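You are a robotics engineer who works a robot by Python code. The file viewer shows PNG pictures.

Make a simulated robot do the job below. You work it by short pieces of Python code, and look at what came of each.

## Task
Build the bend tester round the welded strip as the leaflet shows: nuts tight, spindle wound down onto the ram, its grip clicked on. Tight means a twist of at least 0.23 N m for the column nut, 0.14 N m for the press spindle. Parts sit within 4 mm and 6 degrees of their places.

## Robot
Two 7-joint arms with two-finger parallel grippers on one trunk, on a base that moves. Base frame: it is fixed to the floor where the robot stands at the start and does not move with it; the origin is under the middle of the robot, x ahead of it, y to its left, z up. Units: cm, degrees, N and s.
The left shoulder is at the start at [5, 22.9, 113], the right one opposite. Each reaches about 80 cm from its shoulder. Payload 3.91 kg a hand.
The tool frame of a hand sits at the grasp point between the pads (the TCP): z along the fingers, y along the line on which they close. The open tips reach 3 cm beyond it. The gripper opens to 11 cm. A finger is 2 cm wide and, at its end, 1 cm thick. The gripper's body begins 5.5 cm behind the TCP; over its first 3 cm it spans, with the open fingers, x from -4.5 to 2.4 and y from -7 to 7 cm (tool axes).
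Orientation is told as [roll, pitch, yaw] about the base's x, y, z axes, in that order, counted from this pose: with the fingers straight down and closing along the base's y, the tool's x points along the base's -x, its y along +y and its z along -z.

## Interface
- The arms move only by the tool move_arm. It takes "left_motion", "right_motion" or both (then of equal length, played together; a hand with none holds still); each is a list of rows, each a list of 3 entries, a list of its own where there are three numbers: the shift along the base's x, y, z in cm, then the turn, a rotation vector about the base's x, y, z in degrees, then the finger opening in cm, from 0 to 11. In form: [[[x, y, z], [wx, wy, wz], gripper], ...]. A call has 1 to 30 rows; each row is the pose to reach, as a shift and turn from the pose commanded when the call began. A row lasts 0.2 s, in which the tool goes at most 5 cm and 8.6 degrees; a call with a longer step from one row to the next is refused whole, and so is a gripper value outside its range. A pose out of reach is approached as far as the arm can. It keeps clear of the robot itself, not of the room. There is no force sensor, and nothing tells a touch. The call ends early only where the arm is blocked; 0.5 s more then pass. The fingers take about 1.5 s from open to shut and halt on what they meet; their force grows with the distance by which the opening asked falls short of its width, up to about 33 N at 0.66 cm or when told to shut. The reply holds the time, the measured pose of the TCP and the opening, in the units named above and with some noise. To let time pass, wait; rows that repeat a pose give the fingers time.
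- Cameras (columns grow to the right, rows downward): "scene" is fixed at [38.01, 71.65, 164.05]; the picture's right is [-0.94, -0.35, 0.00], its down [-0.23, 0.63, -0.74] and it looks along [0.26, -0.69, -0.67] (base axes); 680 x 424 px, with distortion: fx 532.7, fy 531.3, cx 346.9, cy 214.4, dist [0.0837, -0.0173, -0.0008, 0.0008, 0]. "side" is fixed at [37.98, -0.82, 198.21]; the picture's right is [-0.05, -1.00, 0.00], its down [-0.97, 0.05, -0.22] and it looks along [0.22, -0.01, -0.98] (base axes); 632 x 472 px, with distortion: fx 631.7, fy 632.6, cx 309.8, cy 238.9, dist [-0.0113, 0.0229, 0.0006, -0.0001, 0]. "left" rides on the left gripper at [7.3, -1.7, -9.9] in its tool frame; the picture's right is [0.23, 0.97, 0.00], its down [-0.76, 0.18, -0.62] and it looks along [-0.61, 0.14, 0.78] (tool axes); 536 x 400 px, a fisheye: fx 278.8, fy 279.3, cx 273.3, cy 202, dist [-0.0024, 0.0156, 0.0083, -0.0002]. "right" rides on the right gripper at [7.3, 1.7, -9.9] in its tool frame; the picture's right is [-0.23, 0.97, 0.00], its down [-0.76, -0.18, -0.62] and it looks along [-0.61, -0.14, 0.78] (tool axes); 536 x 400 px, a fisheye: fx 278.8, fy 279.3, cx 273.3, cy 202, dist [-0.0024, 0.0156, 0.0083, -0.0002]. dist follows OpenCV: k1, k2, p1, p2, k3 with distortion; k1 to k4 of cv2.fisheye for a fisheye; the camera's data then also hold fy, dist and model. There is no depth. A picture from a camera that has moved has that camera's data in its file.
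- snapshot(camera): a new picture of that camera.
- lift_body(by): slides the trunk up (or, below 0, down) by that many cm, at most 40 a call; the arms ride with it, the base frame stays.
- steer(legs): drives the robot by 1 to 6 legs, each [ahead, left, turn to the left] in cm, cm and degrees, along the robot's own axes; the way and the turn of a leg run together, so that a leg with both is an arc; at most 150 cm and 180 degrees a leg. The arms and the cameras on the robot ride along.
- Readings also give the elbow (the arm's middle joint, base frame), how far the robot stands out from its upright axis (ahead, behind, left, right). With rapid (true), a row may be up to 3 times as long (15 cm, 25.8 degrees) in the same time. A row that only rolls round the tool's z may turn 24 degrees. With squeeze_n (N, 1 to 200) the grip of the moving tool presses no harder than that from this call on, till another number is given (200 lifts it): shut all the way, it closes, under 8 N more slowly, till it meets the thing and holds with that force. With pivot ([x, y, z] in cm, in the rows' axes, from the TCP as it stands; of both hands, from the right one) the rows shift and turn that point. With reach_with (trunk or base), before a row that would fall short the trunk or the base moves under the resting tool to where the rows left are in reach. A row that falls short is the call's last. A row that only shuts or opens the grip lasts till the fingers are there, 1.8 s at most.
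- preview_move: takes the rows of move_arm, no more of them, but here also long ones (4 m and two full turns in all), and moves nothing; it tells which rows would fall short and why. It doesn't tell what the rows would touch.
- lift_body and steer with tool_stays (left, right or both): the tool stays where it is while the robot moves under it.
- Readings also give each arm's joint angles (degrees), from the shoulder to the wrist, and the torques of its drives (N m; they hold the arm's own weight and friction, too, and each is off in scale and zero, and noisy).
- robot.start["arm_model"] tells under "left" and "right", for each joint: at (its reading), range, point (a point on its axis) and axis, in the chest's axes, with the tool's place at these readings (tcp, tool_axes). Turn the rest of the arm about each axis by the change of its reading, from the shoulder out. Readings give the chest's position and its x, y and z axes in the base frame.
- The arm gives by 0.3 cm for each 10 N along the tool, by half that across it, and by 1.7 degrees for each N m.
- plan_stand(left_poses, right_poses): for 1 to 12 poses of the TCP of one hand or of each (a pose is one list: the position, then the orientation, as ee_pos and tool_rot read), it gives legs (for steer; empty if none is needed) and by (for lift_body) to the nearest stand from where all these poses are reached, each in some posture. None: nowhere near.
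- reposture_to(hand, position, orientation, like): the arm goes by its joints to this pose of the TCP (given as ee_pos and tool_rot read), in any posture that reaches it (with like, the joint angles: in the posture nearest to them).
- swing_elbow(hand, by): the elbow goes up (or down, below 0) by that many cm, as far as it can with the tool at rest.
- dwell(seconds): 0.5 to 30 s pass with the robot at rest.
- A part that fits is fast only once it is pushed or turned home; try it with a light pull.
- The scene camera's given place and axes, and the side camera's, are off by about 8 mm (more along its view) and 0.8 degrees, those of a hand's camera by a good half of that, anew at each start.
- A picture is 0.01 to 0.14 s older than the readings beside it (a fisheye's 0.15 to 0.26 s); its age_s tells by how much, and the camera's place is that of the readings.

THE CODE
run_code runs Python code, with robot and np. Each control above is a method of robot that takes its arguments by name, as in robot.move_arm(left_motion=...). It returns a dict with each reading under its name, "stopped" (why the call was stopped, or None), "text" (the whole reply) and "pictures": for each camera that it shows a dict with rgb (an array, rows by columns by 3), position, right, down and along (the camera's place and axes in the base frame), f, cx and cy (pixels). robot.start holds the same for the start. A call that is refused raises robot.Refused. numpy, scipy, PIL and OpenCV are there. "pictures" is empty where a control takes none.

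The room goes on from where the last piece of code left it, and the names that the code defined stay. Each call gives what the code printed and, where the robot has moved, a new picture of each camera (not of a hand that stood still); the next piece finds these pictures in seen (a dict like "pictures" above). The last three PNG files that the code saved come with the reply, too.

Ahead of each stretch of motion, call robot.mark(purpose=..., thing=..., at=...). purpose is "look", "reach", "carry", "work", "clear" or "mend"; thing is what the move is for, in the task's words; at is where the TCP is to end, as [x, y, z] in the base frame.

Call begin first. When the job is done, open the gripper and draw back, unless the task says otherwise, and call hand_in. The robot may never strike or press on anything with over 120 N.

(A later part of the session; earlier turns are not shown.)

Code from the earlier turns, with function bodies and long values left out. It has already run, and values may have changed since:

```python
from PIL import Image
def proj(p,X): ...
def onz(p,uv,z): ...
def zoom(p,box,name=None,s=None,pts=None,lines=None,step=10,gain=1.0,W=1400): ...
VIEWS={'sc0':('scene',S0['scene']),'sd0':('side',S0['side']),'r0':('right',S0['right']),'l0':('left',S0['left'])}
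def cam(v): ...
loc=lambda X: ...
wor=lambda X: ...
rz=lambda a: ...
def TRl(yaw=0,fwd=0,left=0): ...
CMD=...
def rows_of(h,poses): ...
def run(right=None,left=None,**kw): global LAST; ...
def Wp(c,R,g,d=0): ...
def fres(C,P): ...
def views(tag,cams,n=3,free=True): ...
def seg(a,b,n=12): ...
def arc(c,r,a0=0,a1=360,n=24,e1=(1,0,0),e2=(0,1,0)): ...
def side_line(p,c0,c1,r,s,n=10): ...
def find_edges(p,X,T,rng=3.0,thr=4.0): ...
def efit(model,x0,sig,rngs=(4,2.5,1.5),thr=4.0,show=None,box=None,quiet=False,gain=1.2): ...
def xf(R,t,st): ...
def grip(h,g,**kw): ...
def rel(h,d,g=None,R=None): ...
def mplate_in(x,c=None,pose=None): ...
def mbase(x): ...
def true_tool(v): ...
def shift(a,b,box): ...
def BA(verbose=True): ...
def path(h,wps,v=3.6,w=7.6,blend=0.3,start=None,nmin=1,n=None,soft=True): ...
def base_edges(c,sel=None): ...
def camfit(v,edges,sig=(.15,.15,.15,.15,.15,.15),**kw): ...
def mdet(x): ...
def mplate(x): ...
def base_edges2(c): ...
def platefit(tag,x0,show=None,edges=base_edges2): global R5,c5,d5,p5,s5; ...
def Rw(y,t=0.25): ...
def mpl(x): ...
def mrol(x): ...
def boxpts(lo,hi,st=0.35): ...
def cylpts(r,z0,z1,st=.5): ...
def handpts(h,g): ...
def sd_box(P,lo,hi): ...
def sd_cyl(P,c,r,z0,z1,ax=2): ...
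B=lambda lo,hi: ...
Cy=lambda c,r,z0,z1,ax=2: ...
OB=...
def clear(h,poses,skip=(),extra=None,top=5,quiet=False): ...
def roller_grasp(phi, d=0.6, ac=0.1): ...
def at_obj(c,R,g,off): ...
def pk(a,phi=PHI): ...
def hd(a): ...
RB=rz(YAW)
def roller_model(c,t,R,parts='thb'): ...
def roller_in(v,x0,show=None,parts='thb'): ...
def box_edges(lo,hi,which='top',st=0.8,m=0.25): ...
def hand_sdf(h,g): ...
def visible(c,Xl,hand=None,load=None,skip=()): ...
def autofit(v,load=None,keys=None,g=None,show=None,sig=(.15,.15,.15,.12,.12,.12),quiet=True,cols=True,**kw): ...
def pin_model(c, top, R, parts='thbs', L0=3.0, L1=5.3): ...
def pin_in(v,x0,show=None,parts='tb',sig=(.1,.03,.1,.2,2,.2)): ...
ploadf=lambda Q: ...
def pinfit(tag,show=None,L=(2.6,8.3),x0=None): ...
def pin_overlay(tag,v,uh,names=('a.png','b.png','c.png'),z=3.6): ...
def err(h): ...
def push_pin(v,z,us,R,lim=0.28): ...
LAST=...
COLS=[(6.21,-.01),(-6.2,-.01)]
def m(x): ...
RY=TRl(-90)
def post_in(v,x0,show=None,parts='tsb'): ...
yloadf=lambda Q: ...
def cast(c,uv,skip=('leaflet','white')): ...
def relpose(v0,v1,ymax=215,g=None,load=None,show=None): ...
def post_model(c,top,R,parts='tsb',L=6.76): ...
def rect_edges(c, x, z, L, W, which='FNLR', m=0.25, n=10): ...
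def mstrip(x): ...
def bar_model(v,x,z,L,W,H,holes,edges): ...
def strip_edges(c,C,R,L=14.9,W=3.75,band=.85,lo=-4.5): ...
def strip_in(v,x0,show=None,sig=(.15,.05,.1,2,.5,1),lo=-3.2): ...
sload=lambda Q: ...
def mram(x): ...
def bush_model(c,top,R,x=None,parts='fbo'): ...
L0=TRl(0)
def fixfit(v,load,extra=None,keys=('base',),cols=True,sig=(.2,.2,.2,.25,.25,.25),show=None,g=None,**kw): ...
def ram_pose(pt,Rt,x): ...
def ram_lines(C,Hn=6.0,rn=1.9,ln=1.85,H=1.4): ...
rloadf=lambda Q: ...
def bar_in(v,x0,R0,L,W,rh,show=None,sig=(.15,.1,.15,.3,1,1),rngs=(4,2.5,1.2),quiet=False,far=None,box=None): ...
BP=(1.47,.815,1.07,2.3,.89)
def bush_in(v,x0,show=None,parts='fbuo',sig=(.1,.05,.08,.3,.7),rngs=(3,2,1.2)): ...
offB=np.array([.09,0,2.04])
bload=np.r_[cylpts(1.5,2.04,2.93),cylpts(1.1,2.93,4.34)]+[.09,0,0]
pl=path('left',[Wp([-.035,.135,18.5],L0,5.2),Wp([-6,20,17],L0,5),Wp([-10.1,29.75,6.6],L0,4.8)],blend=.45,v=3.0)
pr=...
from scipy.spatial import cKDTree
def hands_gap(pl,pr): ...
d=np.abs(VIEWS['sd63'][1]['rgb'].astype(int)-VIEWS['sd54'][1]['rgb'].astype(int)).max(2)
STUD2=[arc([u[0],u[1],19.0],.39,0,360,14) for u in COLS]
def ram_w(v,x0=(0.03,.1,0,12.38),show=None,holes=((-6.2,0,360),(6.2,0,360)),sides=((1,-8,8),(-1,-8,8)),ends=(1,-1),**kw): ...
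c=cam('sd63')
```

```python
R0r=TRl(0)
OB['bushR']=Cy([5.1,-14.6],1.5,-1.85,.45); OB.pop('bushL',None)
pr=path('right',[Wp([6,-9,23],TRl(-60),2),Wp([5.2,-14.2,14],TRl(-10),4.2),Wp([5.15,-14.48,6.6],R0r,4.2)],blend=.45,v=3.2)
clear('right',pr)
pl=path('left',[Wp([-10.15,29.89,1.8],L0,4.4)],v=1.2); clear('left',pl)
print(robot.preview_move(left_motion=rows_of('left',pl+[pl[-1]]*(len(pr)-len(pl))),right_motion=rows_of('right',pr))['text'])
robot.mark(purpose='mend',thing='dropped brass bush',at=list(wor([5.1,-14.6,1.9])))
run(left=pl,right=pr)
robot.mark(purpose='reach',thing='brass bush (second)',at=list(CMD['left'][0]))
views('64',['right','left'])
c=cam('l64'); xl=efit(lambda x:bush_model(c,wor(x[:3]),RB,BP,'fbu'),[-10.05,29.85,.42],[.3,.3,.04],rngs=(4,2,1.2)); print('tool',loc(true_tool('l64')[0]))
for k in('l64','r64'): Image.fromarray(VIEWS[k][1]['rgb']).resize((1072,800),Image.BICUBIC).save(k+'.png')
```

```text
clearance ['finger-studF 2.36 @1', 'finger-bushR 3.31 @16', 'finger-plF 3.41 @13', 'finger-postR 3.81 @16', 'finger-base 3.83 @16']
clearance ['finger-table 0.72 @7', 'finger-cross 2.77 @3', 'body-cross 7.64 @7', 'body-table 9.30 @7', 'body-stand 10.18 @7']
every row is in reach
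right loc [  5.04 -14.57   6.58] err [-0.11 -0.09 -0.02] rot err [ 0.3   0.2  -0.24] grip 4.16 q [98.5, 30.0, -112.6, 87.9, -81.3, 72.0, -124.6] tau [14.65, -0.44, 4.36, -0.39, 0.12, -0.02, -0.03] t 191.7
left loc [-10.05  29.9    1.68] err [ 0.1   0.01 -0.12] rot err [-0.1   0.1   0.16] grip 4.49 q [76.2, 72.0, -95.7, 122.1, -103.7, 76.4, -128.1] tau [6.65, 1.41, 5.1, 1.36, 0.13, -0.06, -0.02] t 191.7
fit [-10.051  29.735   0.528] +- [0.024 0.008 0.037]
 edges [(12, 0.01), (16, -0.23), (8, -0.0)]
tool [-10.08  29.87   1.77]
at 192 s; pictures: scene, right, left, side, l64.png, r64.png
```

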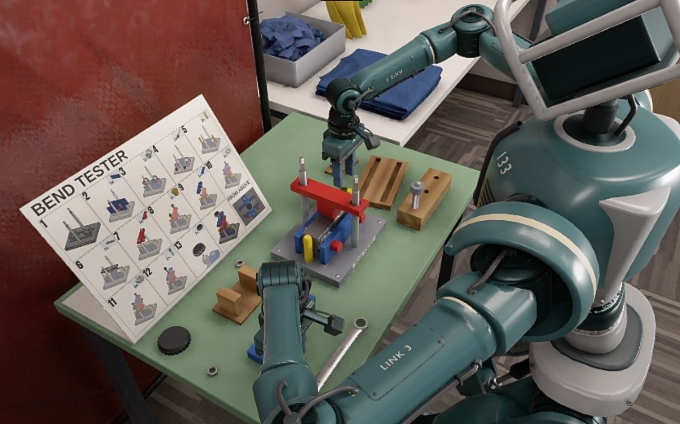

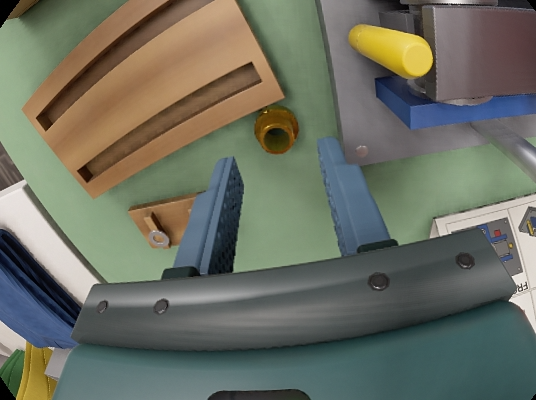

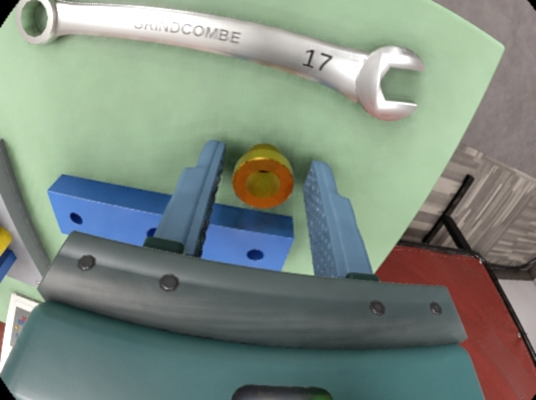

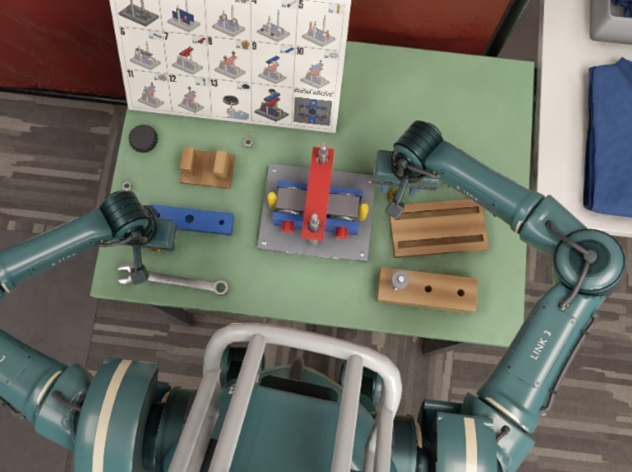

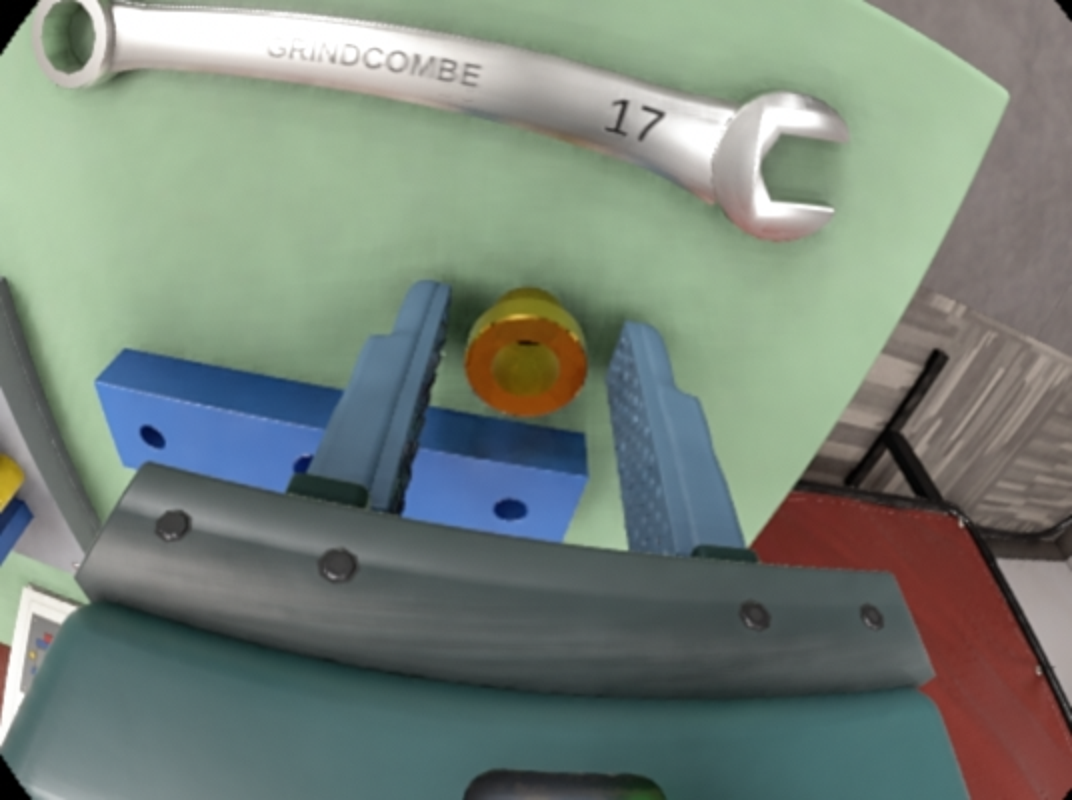

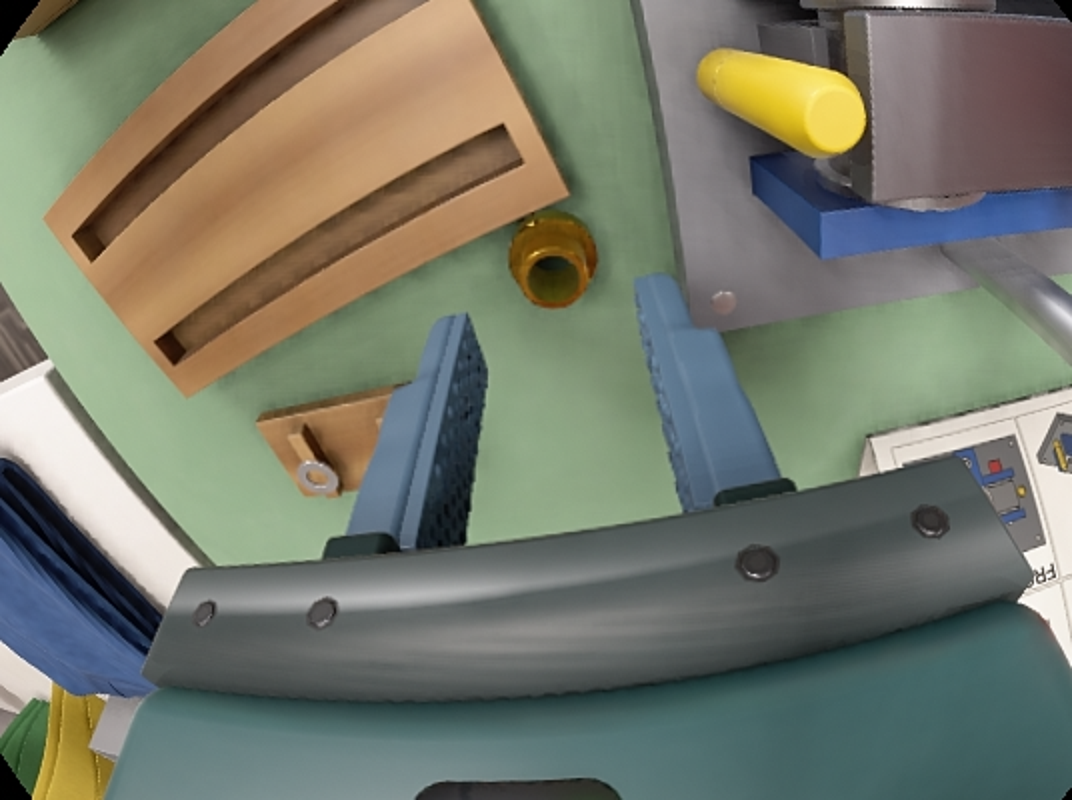

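```python
grip('left',0)
views('65',['left'])
xb65=bush_in('l65',[0,0,1.28,0,0],parts='fbu')
offB=xb65[:3].copy(); bload=np.r_[cylpts(1.5,0,.9),cylpts(1.1,.9,2.3)]+offB
pl=path('left',[at_obj([-9.6,28.5,12],L0,0,offB),at_obj([4.5,6,24],L0,0,offB),at_obj([6.15,.12,22.3],L0,0,offB)],blend=.45,v=3.0)
clear('left',pl,extra=bload,skip=('table',)); hands_gap(pl,[CMD['right']])
print(robot.preview_move(left_motion=rows_of('left',pl))['text'])
robot.mark(purpose='carry',thing='brass bush (second)',at=list(wor([6.2,0,15.1])))
run(left=pl)
views('66',['left','scene','side'])
xb66=bush_in('l66',xb65,parts='fbu',show=['a.png'])
Image.fromarray(VIEWS['l66'][1]['rgb']).resize((1072,800),Image.BICUBIC).save('b.png')
zoom(cam('r64'),(245,95,310,165),'c.png',s=15,gain=1.5)
```

```text
left loc [-10.05  29.9    1.68] err [ 0.1   0.01 -0.12] rot err [-0.1   0.1   0.16] grip 2.88 q [76.2, 72.0, -95.7, 122.1, -103.7, 76.4, -128.1] tau [6.54, 1.22, 5.15, 1.33, 0.1, -0.07, -0.01] t 192.5
fit [-0.01  -0.016  1.198  0.011  0.089] +- [0.027 0.01  0.043 0.287 0.524]
 edges [(12, 0.23), (16, -0.26), (8, 0.01)]
clearance ['load-studF 1.47 @18', 'finger-studF 1.62 @19', 'load-cross 2.46 @0', 'finger-cross 2.73 @0', 'load-colF 4.80 @19']
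hands gap [34.6 34.3 34.  33.3 32.2 30.6 28.3 26.1 23.9 21.5 19.  16.7 14.3 12.1  9.7  7.1  5.3  4.5  4.3  4.2]
every row is in reach
left loc [ 6.25  0.09 23.46] err [ 0.11 -0.05 -0.04] rot err [-0.    0.1   0.16] grip 2.88 q [100.8, 7.4, -84.7, 66.5, -82.6, 100.2, -119.7] tau [14.54, -0.07, 5.35, -0.42, 0.11, -0.05, -0.03] t 196.8
fit [-0.046 -0.01   1.253 -0.049  0.329] +- [0.028 0.009 0.043 0.296 0.586]
 edges [(12, 0.21), (16, -0.39), (7, 0.08)]
zoom None origin 220 134 scale 10
zoom c.png origin 245 95 scale 15
at 197 s; pictures: scene, left, side, a.png, b.png, c.png
```

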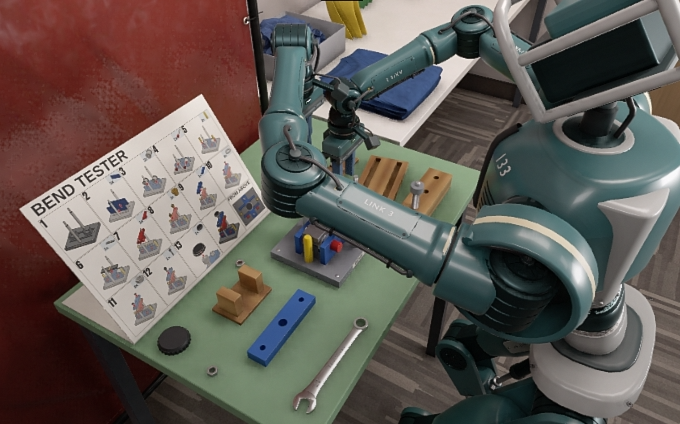

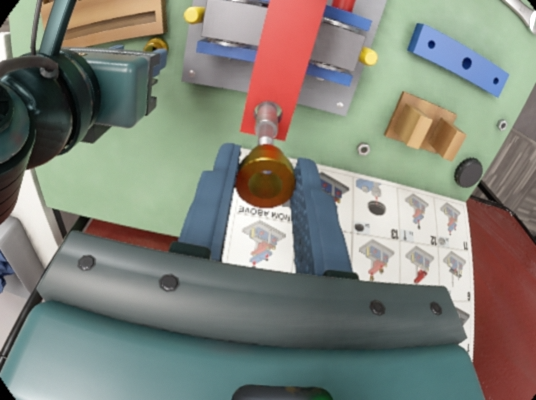

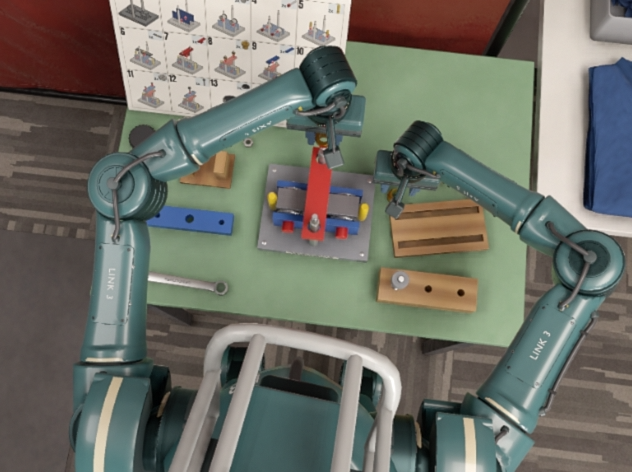

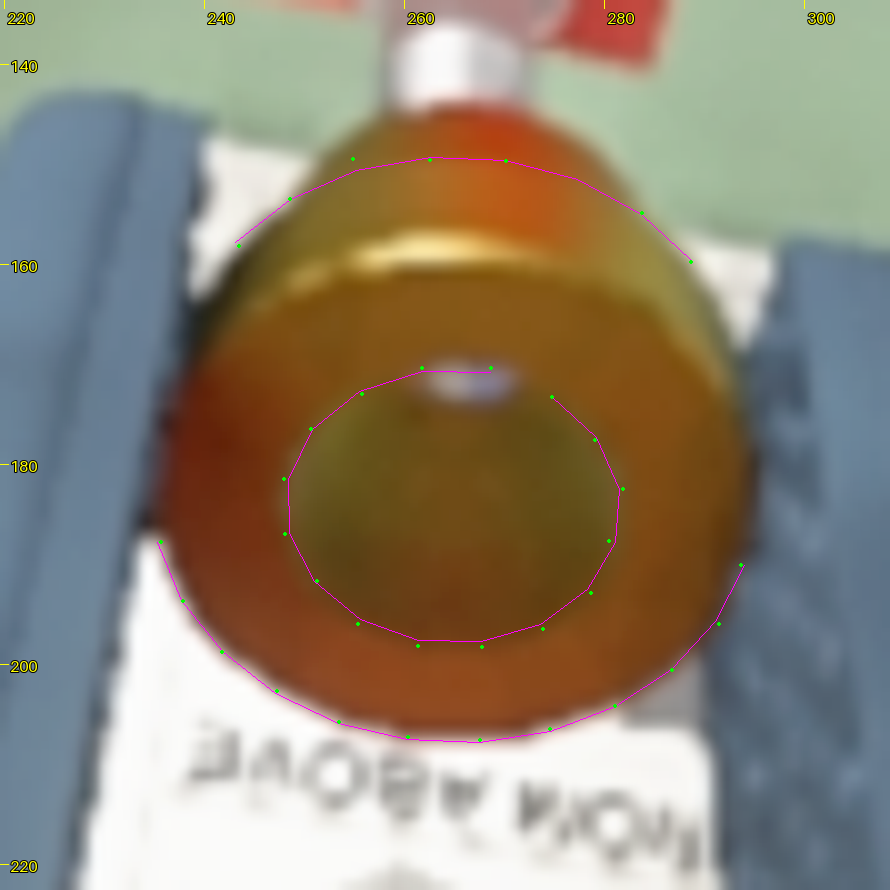

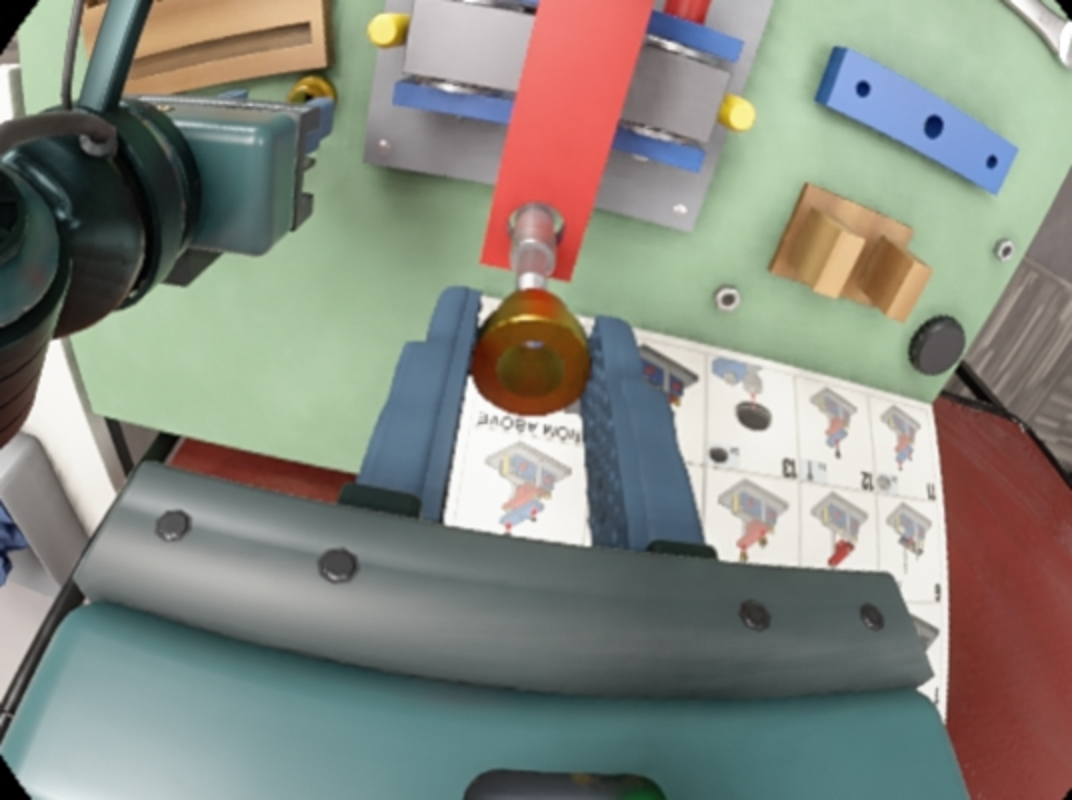

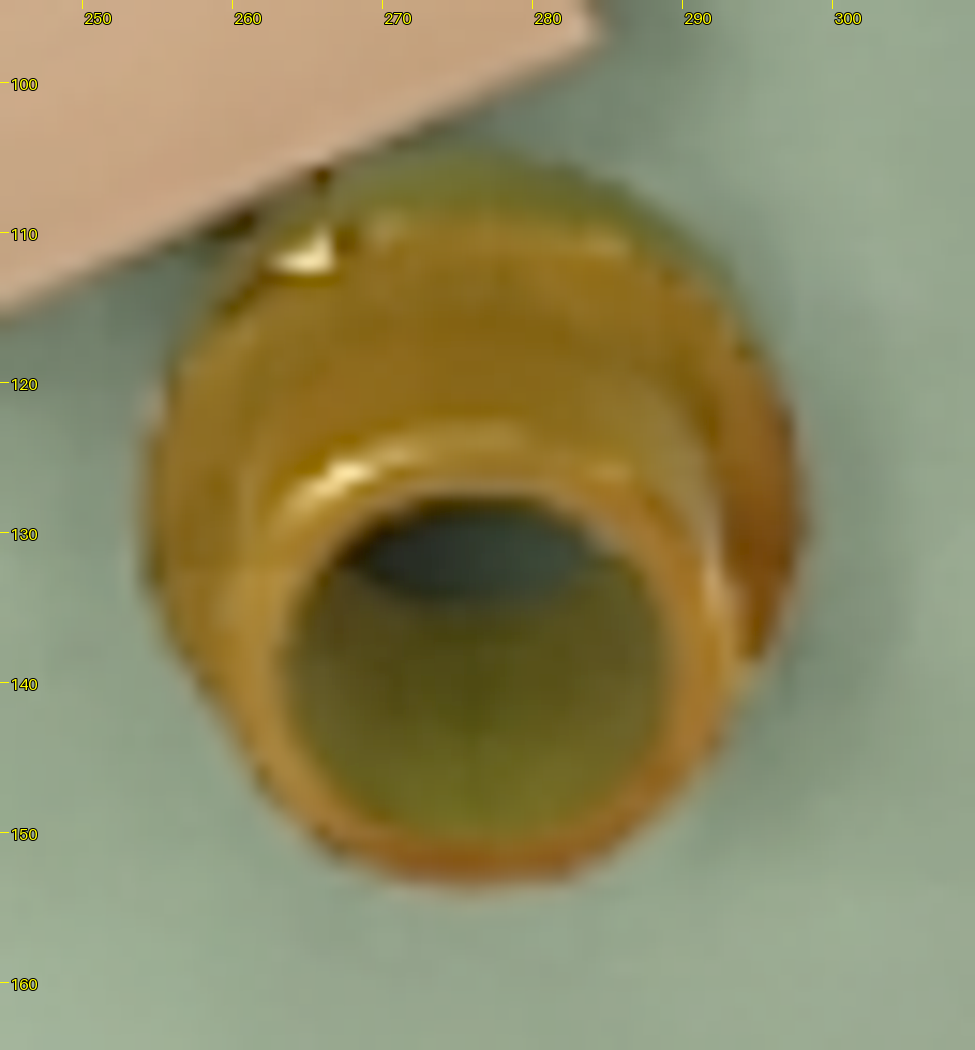

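```python
bloadf=lambda Q:np.minimum(sd_cyl(Q,offB[:2],1.52,offB[2],offB[2]+.9),sd_cyl(Q,offB[:2],1.12,offB[2],offB[2]+2.3))
def colsides(v,k,z0,z1,r,n=8):
    c=cam(v); u=COLS[k]
    return [(loc(X),T@RB) for X,T in [side_line(c,wor([u[0],u[1],z0]),wor([u[0],u[1],z1]),r,s,n) for s in(-1,1)]]
RAMX=[0.003,.077,-.166,12.38]
def ramedges(x,a0=-8,a1=8):
    R=rz(x[2]); P=lambda a,b:np.array([x[0],x[1],x[3]])+R@np.array([a,b,0])
    return [seg(P(a0,s*1.9),P(a1,s*1.9),12) for s in(-1,1)]
pt,Rt=fixfit('l66',bloadf,cols=False,extra=colsides('l66',0,12.8,15.3,.8)+colsides('l66',0,16.3,18.3,.5)+[arc([6.21,-.01,12.38],1.11,100,260,10)]+ramedges(RAMX,-.5,8),show=['a.png'])
offB=(xb65[:3]+xb66[:3])/2
print('bush top',loc(pt+Rt@offB),'bottom',loc(pt+Rt@(offB+[0,0,2.3])))
```

```text
fit [ 0.009 -0.218  0.078 -0.112 -0.096  0.073] +- [0.022 0.047 0.04  0.093 0.064 0.053]
 edges [(9, -0.05), (16, -0.02), (19, 0.03), (8, 0.15), (8, -0.15), (3, -0.03), (4, -0.24), (10, 0.08), (12, -0.02), (12, 0.01)]
zoom None origin 166 0 scale 4
l66 tool loc [ 6.15  0.08 23.31] vs cmd [ 0.01 -0.06 -0.19] rot [-0.04 -0.04  0.03]
bush top [ 6.18  0.06 22.09] bottom [ 6.18  0.06 19.79]
at 197 s; pictures: a.png
```

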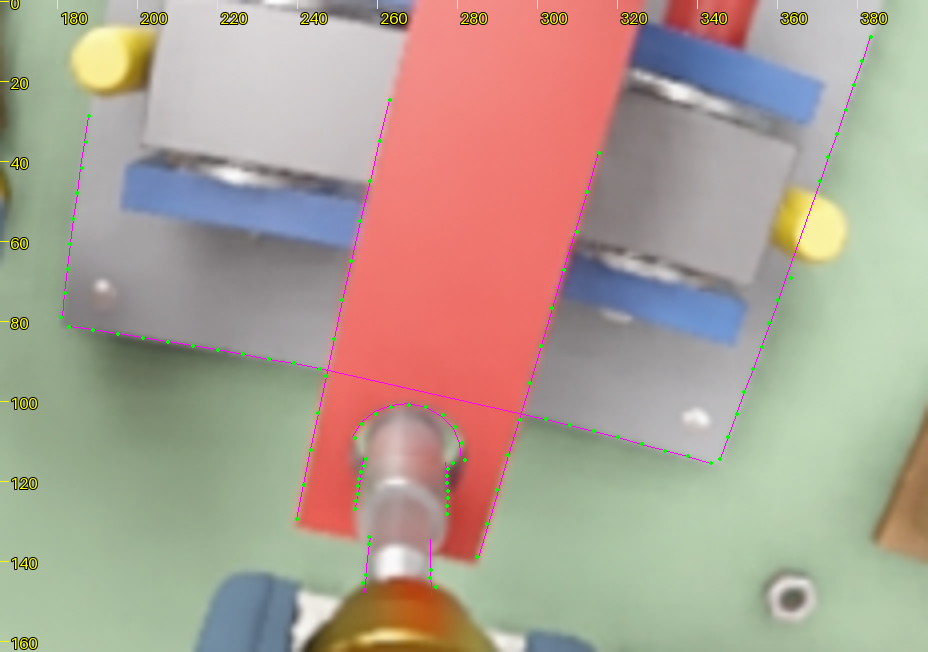

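```python
cB=loc(CMD['left'][0]); print(cB)
run(left=path('left',[Wp([cB[0]+.01,cB[1]-.07,19.7],L0,0)],v=1.3))
views('67',['left'],free=False)
def fit_far(v,zb):
    ex=[arc([6.21,-.01,19.0],.39,0,360,14)]+ramedges(RAMX,1,7.5)
    return fixfit(v,bloadf,cols=False,extra=ex,show=['a.png'],rngs=(5,3,1.5))
pt,Rt=fit_far('l67',16.1)
print('bush top',loc(pt+Rt@offB),'bottom',loc(pt+Rt@(offB+[0,0,2.3])))
```

```text
[ 6.14  0.14 23.5 ]
left loc [ 6.24 -0.04 19.65] err [ 0.09 -0.11 -0.05] rot err [-0.1   0.1   0.16] grip 2.88 q [97.3, 8.3, -86.5, 68.9, -84.7, 96.8, -118.8] tau [13.73, -0.1, 5.49, -0.24, 0.09, -0.11, -0.03] t 198.3
fit [ 0.024 -0.068 -0.024 -0.116  0.001  0.138] +- [0.017 0.018 0.034 0.057 0.061 0.053]
 edges [(9, -0.01), (16, 0.02), (19, 0.04), (11, -0.1), (12, 0.05), (12, 0.1)]
zoom None origin 158 0 scale 4
l67 tool loc [ 6.22 -0.05 19.68] vs cmd [ 0.07 -0.11 -0.02] rot [-0.08 -0.02  0.03]
bush top [ 6.25 -0.06 18.46] bottom [ 6.25 -0.06 16.16]
at 198 s; pictures: scene, left, side, a.png
```

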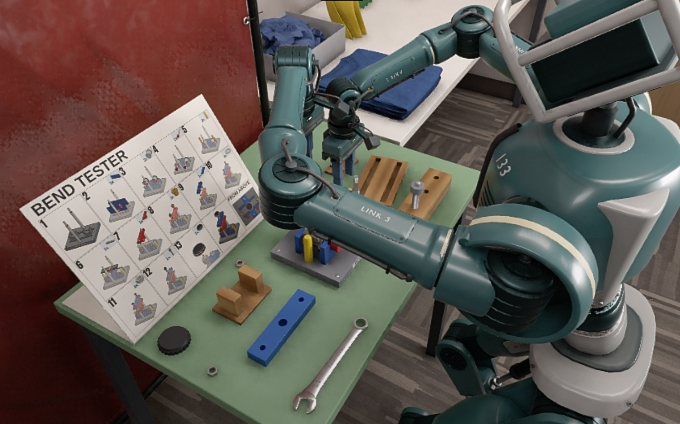

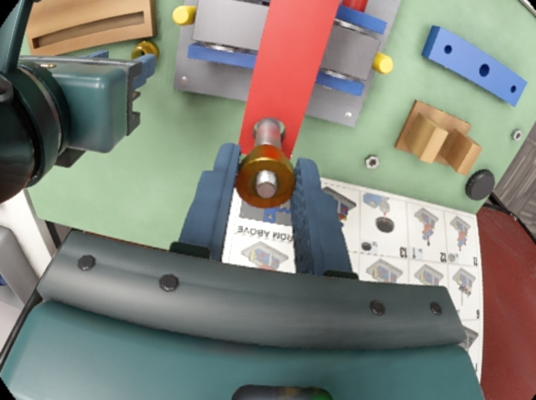

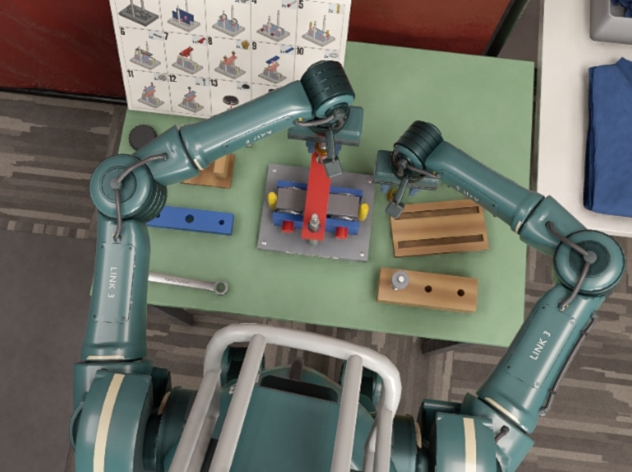

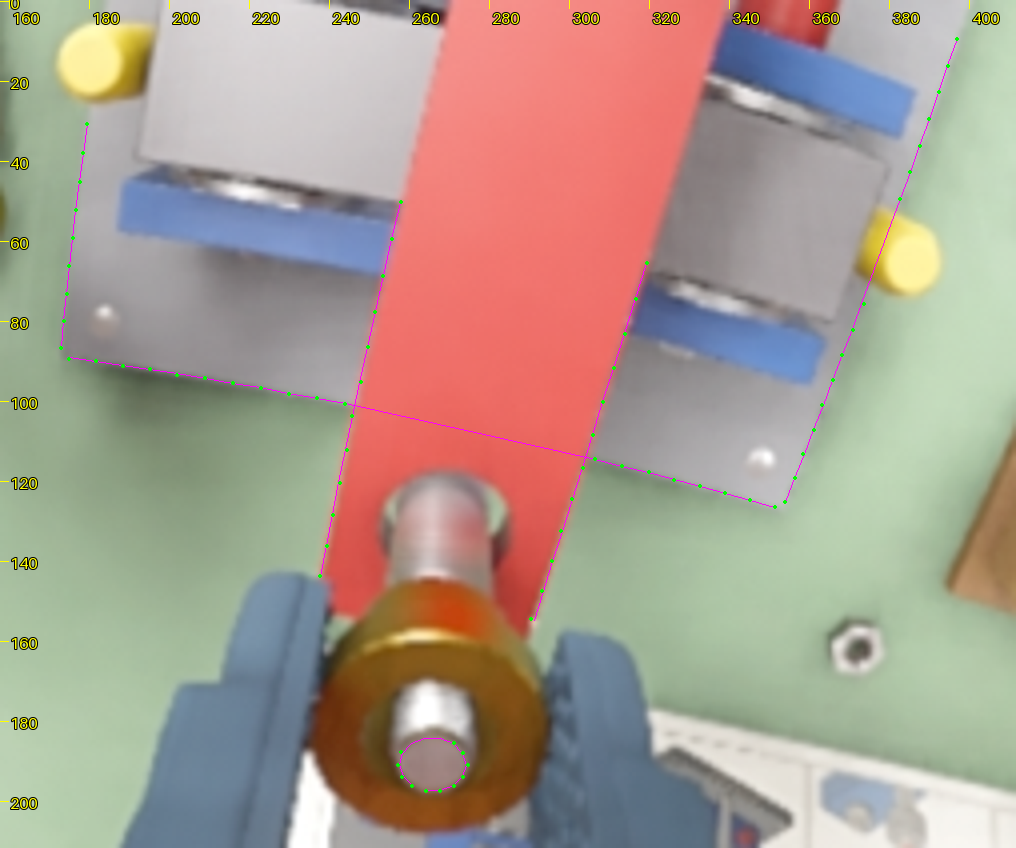

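```python
u0,v0=cB[0]-.02,cB[1]-.035
for z,vv in((18.5,.7),(16.3,1.0),(15.4,.5)):
    run(left=path('left',[Wp([u0,v0,z],L0,0)],v=vv))
    e=err('left'); print(z,e)
    if e[2]>0.2: break
views('68',['left','right'],free=False)
xb68=bush_in('l68',xb66,parts='fu')
pt,Rt=fixfit('l68',bloadf,cols=False,extra=[arc([6.21,-.01,19.0],.39,0,360,14)],rngs=(5,3,1.5))
print('bush top',loc(pt+Rt@offB),'bottom',loc(pt+Rt@(offB+[0,0,2.3])))
Image.fromarray(VIEWS['l68'][1]['rgb']).resize((1072,800),Image.BICUBIC).save('b.png')
```

```text
left loc [ 6.24  0.02 18.46] err [ 0.12 -0.08 -0.04] rot err [-0.1   0.1   0.16] grip 2.88 q [96.3, 8.6, -87.0, 69.7, -85.4, 95.7, -118.5] tau [13.61, 0.02, 5.61, -0.05, 0.05, -0.18, -0.02] t 199.6
18.5 [ 0.12 -0.08 -0.04]
left loc [ 6.15  0.04 16.41] err [ 0.03 -0.06  0.11] rot err [-0.1   0.1   0.16] grip 2.88 q [94.3, 8.9, -88.1, 70.5, -86.7, 93.7, -118.2] tau [13.98, -0.15, 5.81, -0.1, 0.06, -0.12, -0.04] t 201.1
16.3 [ 0.03 -0.06  0.11]
left loc [ 6.15  0.13 15.43] err [0.03 0.03 0.03] rot err [-0.1  -0.    0.16] grip 2.88 q [93.5, 9.0, -88.5, 70.8, -87.3, 92.9, -118.1] tau [12.07, -0.08, 4.87, 0.27, 0.23, -0.06, -0.03] t 202.5
15.4 [0.03 0.03 0.03]
fit [-0.062 -0.009  1.236 -0.07   0.178] +- [0.028 0.012 0.045 0.299 0.679]
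 edges [(10, -0.04), (8, -0.07)]
fit [-0.119 -0.021  0.107  0.147  0.005  0.218] +- [0.018 0.023 0.038 0.074 0.064 0.054]
 edges [(9, -0.08), (12, -0.01), (17, -0.01), (13, 0.16)]
l68 tool loc [ 6.24  0.   15.36] vs cmd [ 0.12 -0.1  -0.04] rot [-0.07  0.16 -0.03]
bush top [ 6.26 -0.01 14.13] bottom [ 6.25 -0.01 11.83]
at 202 s; pictures: scene, left, side, b.png
```

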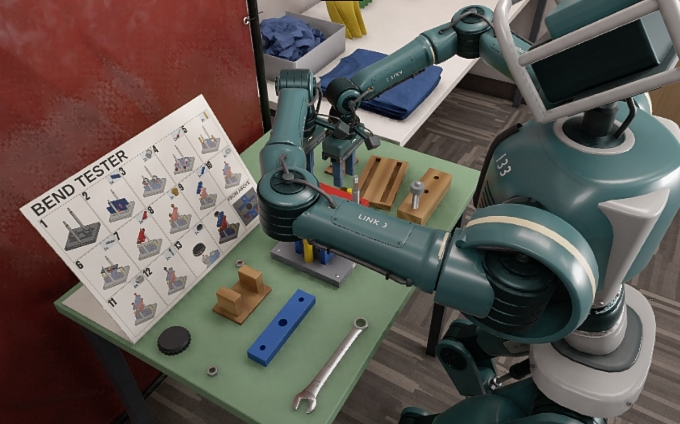

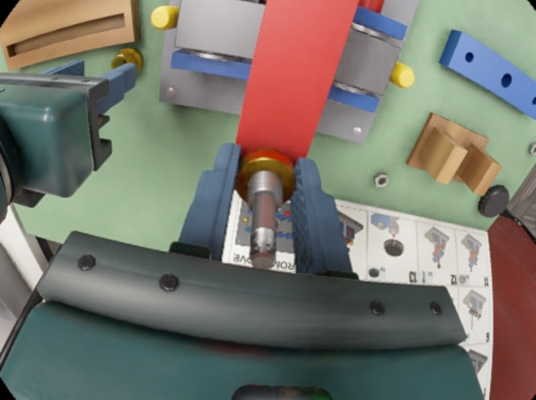

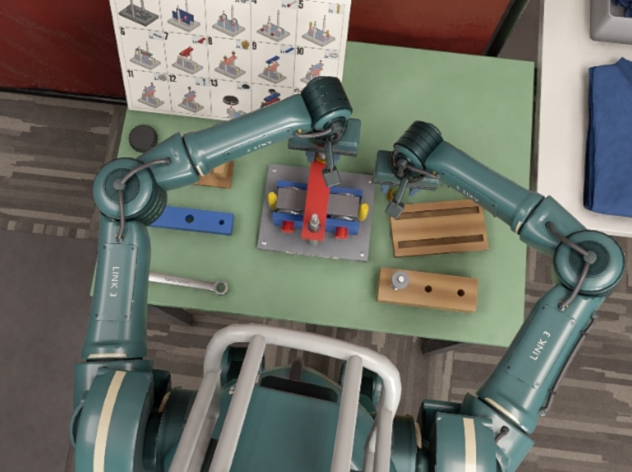

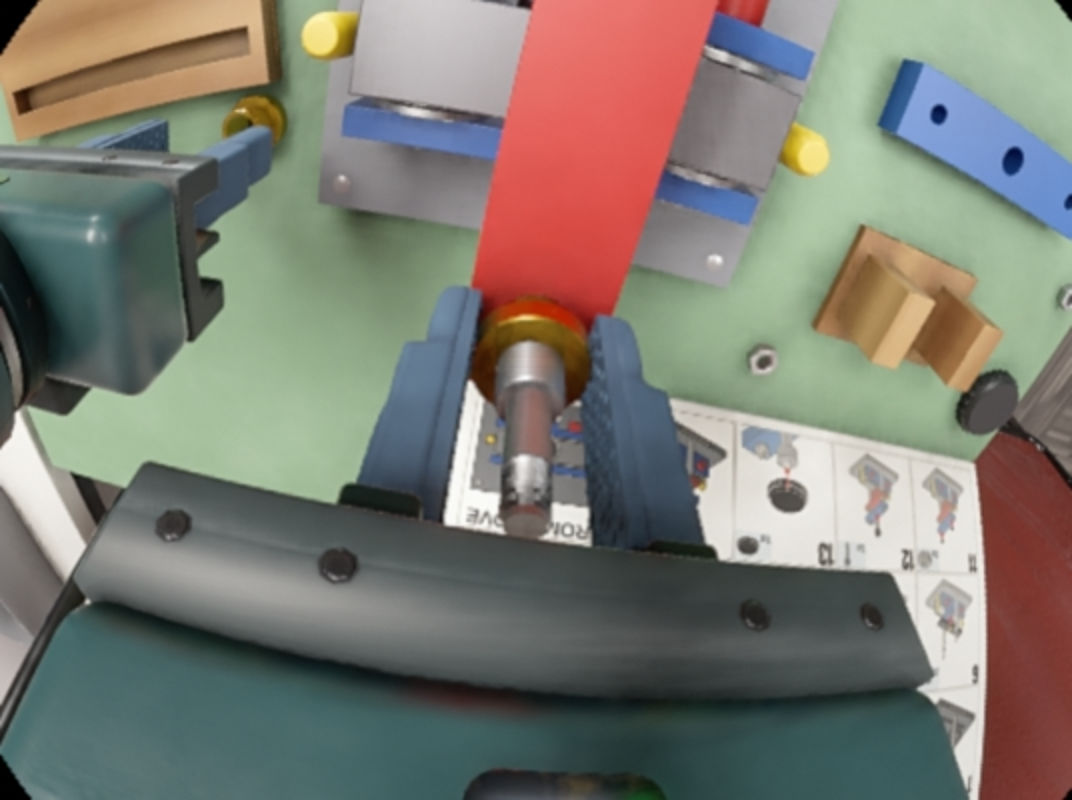

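```python
Image.fromarray(np.hstack([np.array(zoom(cam('sd66'),(290,150,345,255),s=10,gain=1.2)),np.array(zoom(dict(rgb=seen['side']['rgb']),(290,150,345,255),s=10,gain=1.2))])).save('a.png')
Image.fromarray(np.hstack([np.array(zoom(cam('sc63'),(300,160,380,225),s=9,gain=1.2)),np.array(zoom(dict(rgb=seen['scene']['rgb']),(300,160,380,225),s=9,gain=1.2))])).save('b.png')
c=cam('l68'); zoom(c,(215,0,375,220),'c.png',s=5,lines=[proj(c,wor(e[0])) for e in ramedges(RAMX,-2,8.2)])
```

```text
zoom None origin 290 150 scale 10
zoom None origin 290 150 scale 10
zoom None origin 300 160 scale 9
zoom None origin 300 160 scale 9
zoom c.png origin 215 0 scale 5
at 202 s; pictures: a.png, b.png, c.png
```

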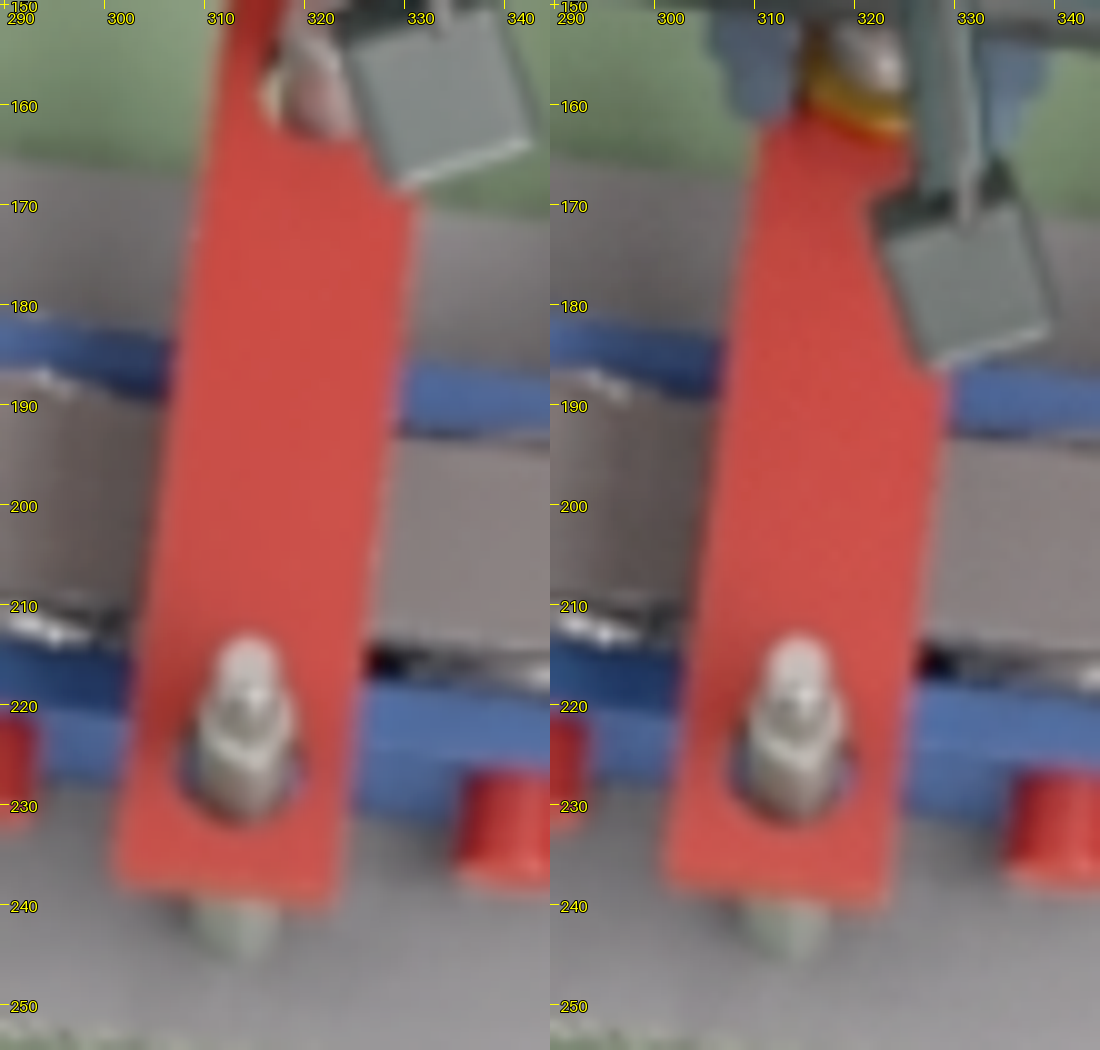

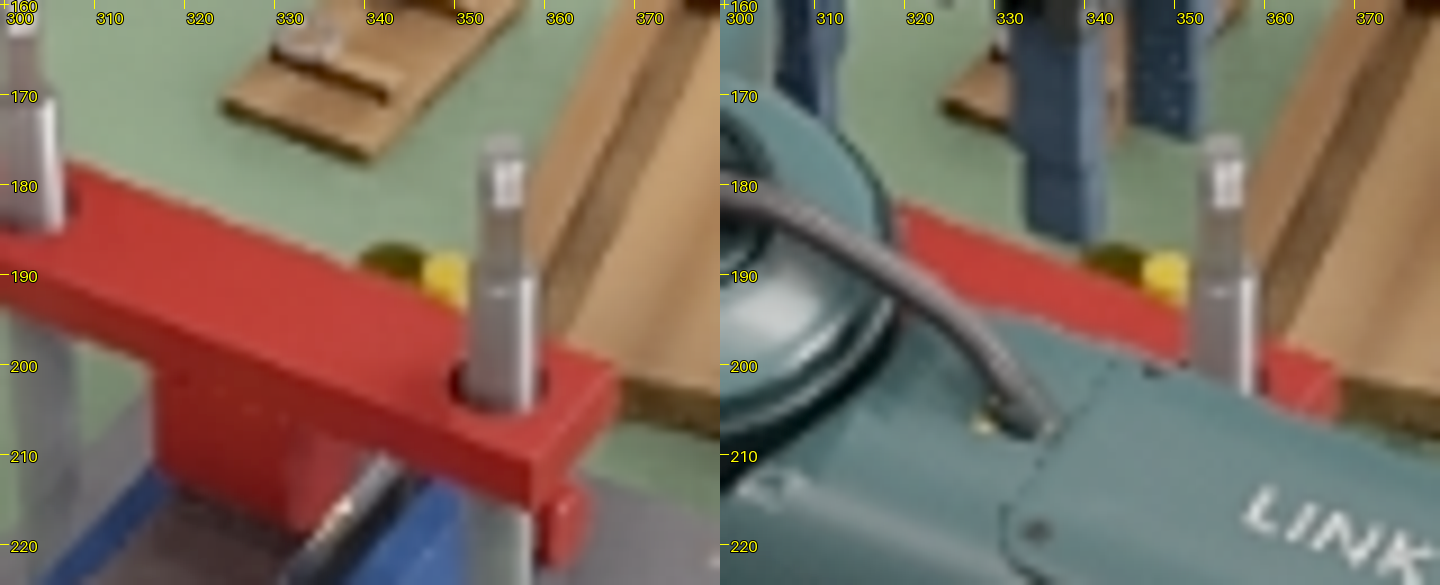

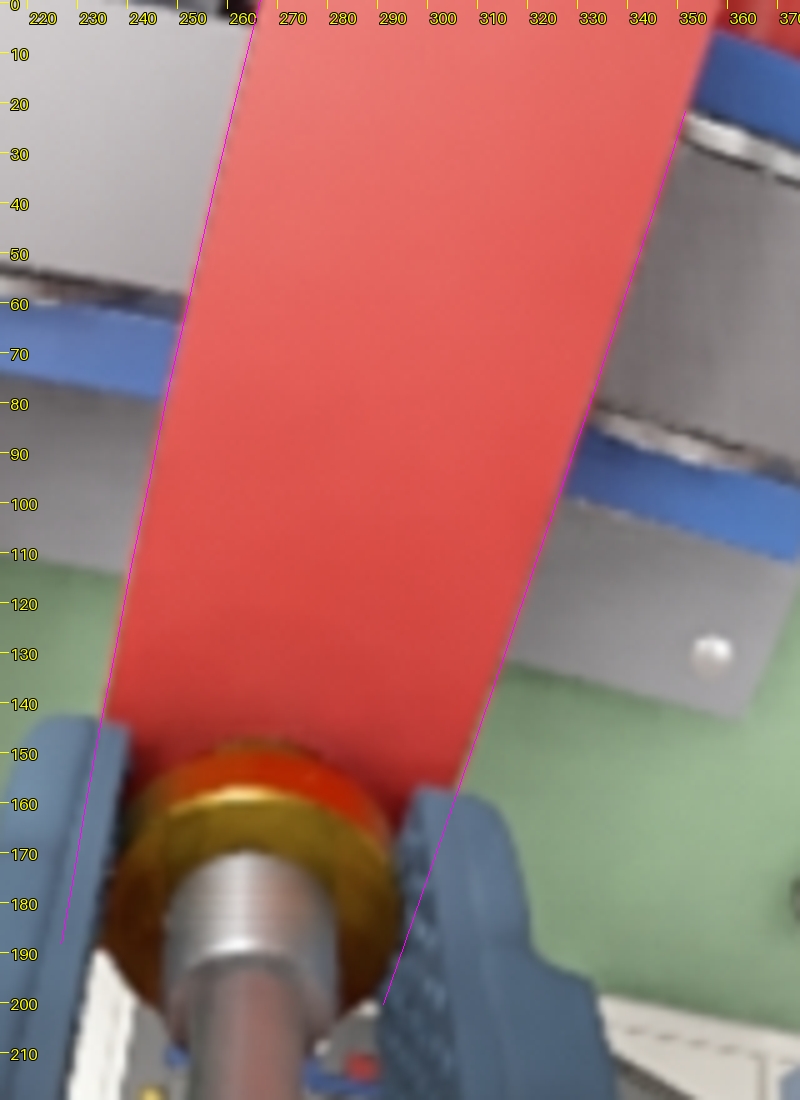

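```python
robot.mark(purpose='clear',thing='brass bush (second)',at=list(wor([6.2,0,15.6])))
run(left=[Wp([u0,v0,15.5],L0,3.7)]*3)
views('69',['left'],free=False)
pt,Rt=fixfit('l69',bloadf,cols=False,extra=[arc([6.21,-.01,19.0],.39,0,360,14)],rngs=(5,3,1.5))
c=cam('l69')
zoom(c,(215,120,325,230),'a.png',s=9,lines=[proj(c,wor(arc([6.21,0,z],1.47,90,270)[0])) for z in(13.28,12.38)],gain=1.3)
```

```text
left loc [ 6.14  0.16 15.4 ] err [ 0.02  0.06 -0.1 ] rot err [-0.    0.1   0.06] grip 3.82 q [93.5, 9.1, -88.6, 70.9, -87.3, 92.9, -118.2] tau [13.79, -0.34, 5.82, 0.13, 0.13, -0.21, 0.02] t 203.1
fit [-0.105  0.057  0.132  0.269  0.001  0.124] +- [0.019 0.032 0.041 0.093 0.067 0.061]
 edges [(9, -0.02), (14, 0.0), (17, -0.0), (8, -0.09)]
l69 tool loc [ 6.28  0.06 15.34] vs cmd [ 0.16 -0.05 -0.16] rot [-0.1   0.35 -0.06]
zoom a.png origin 215 120 scale 9
at 203 s; pictures: scene, left, side, a.png
```

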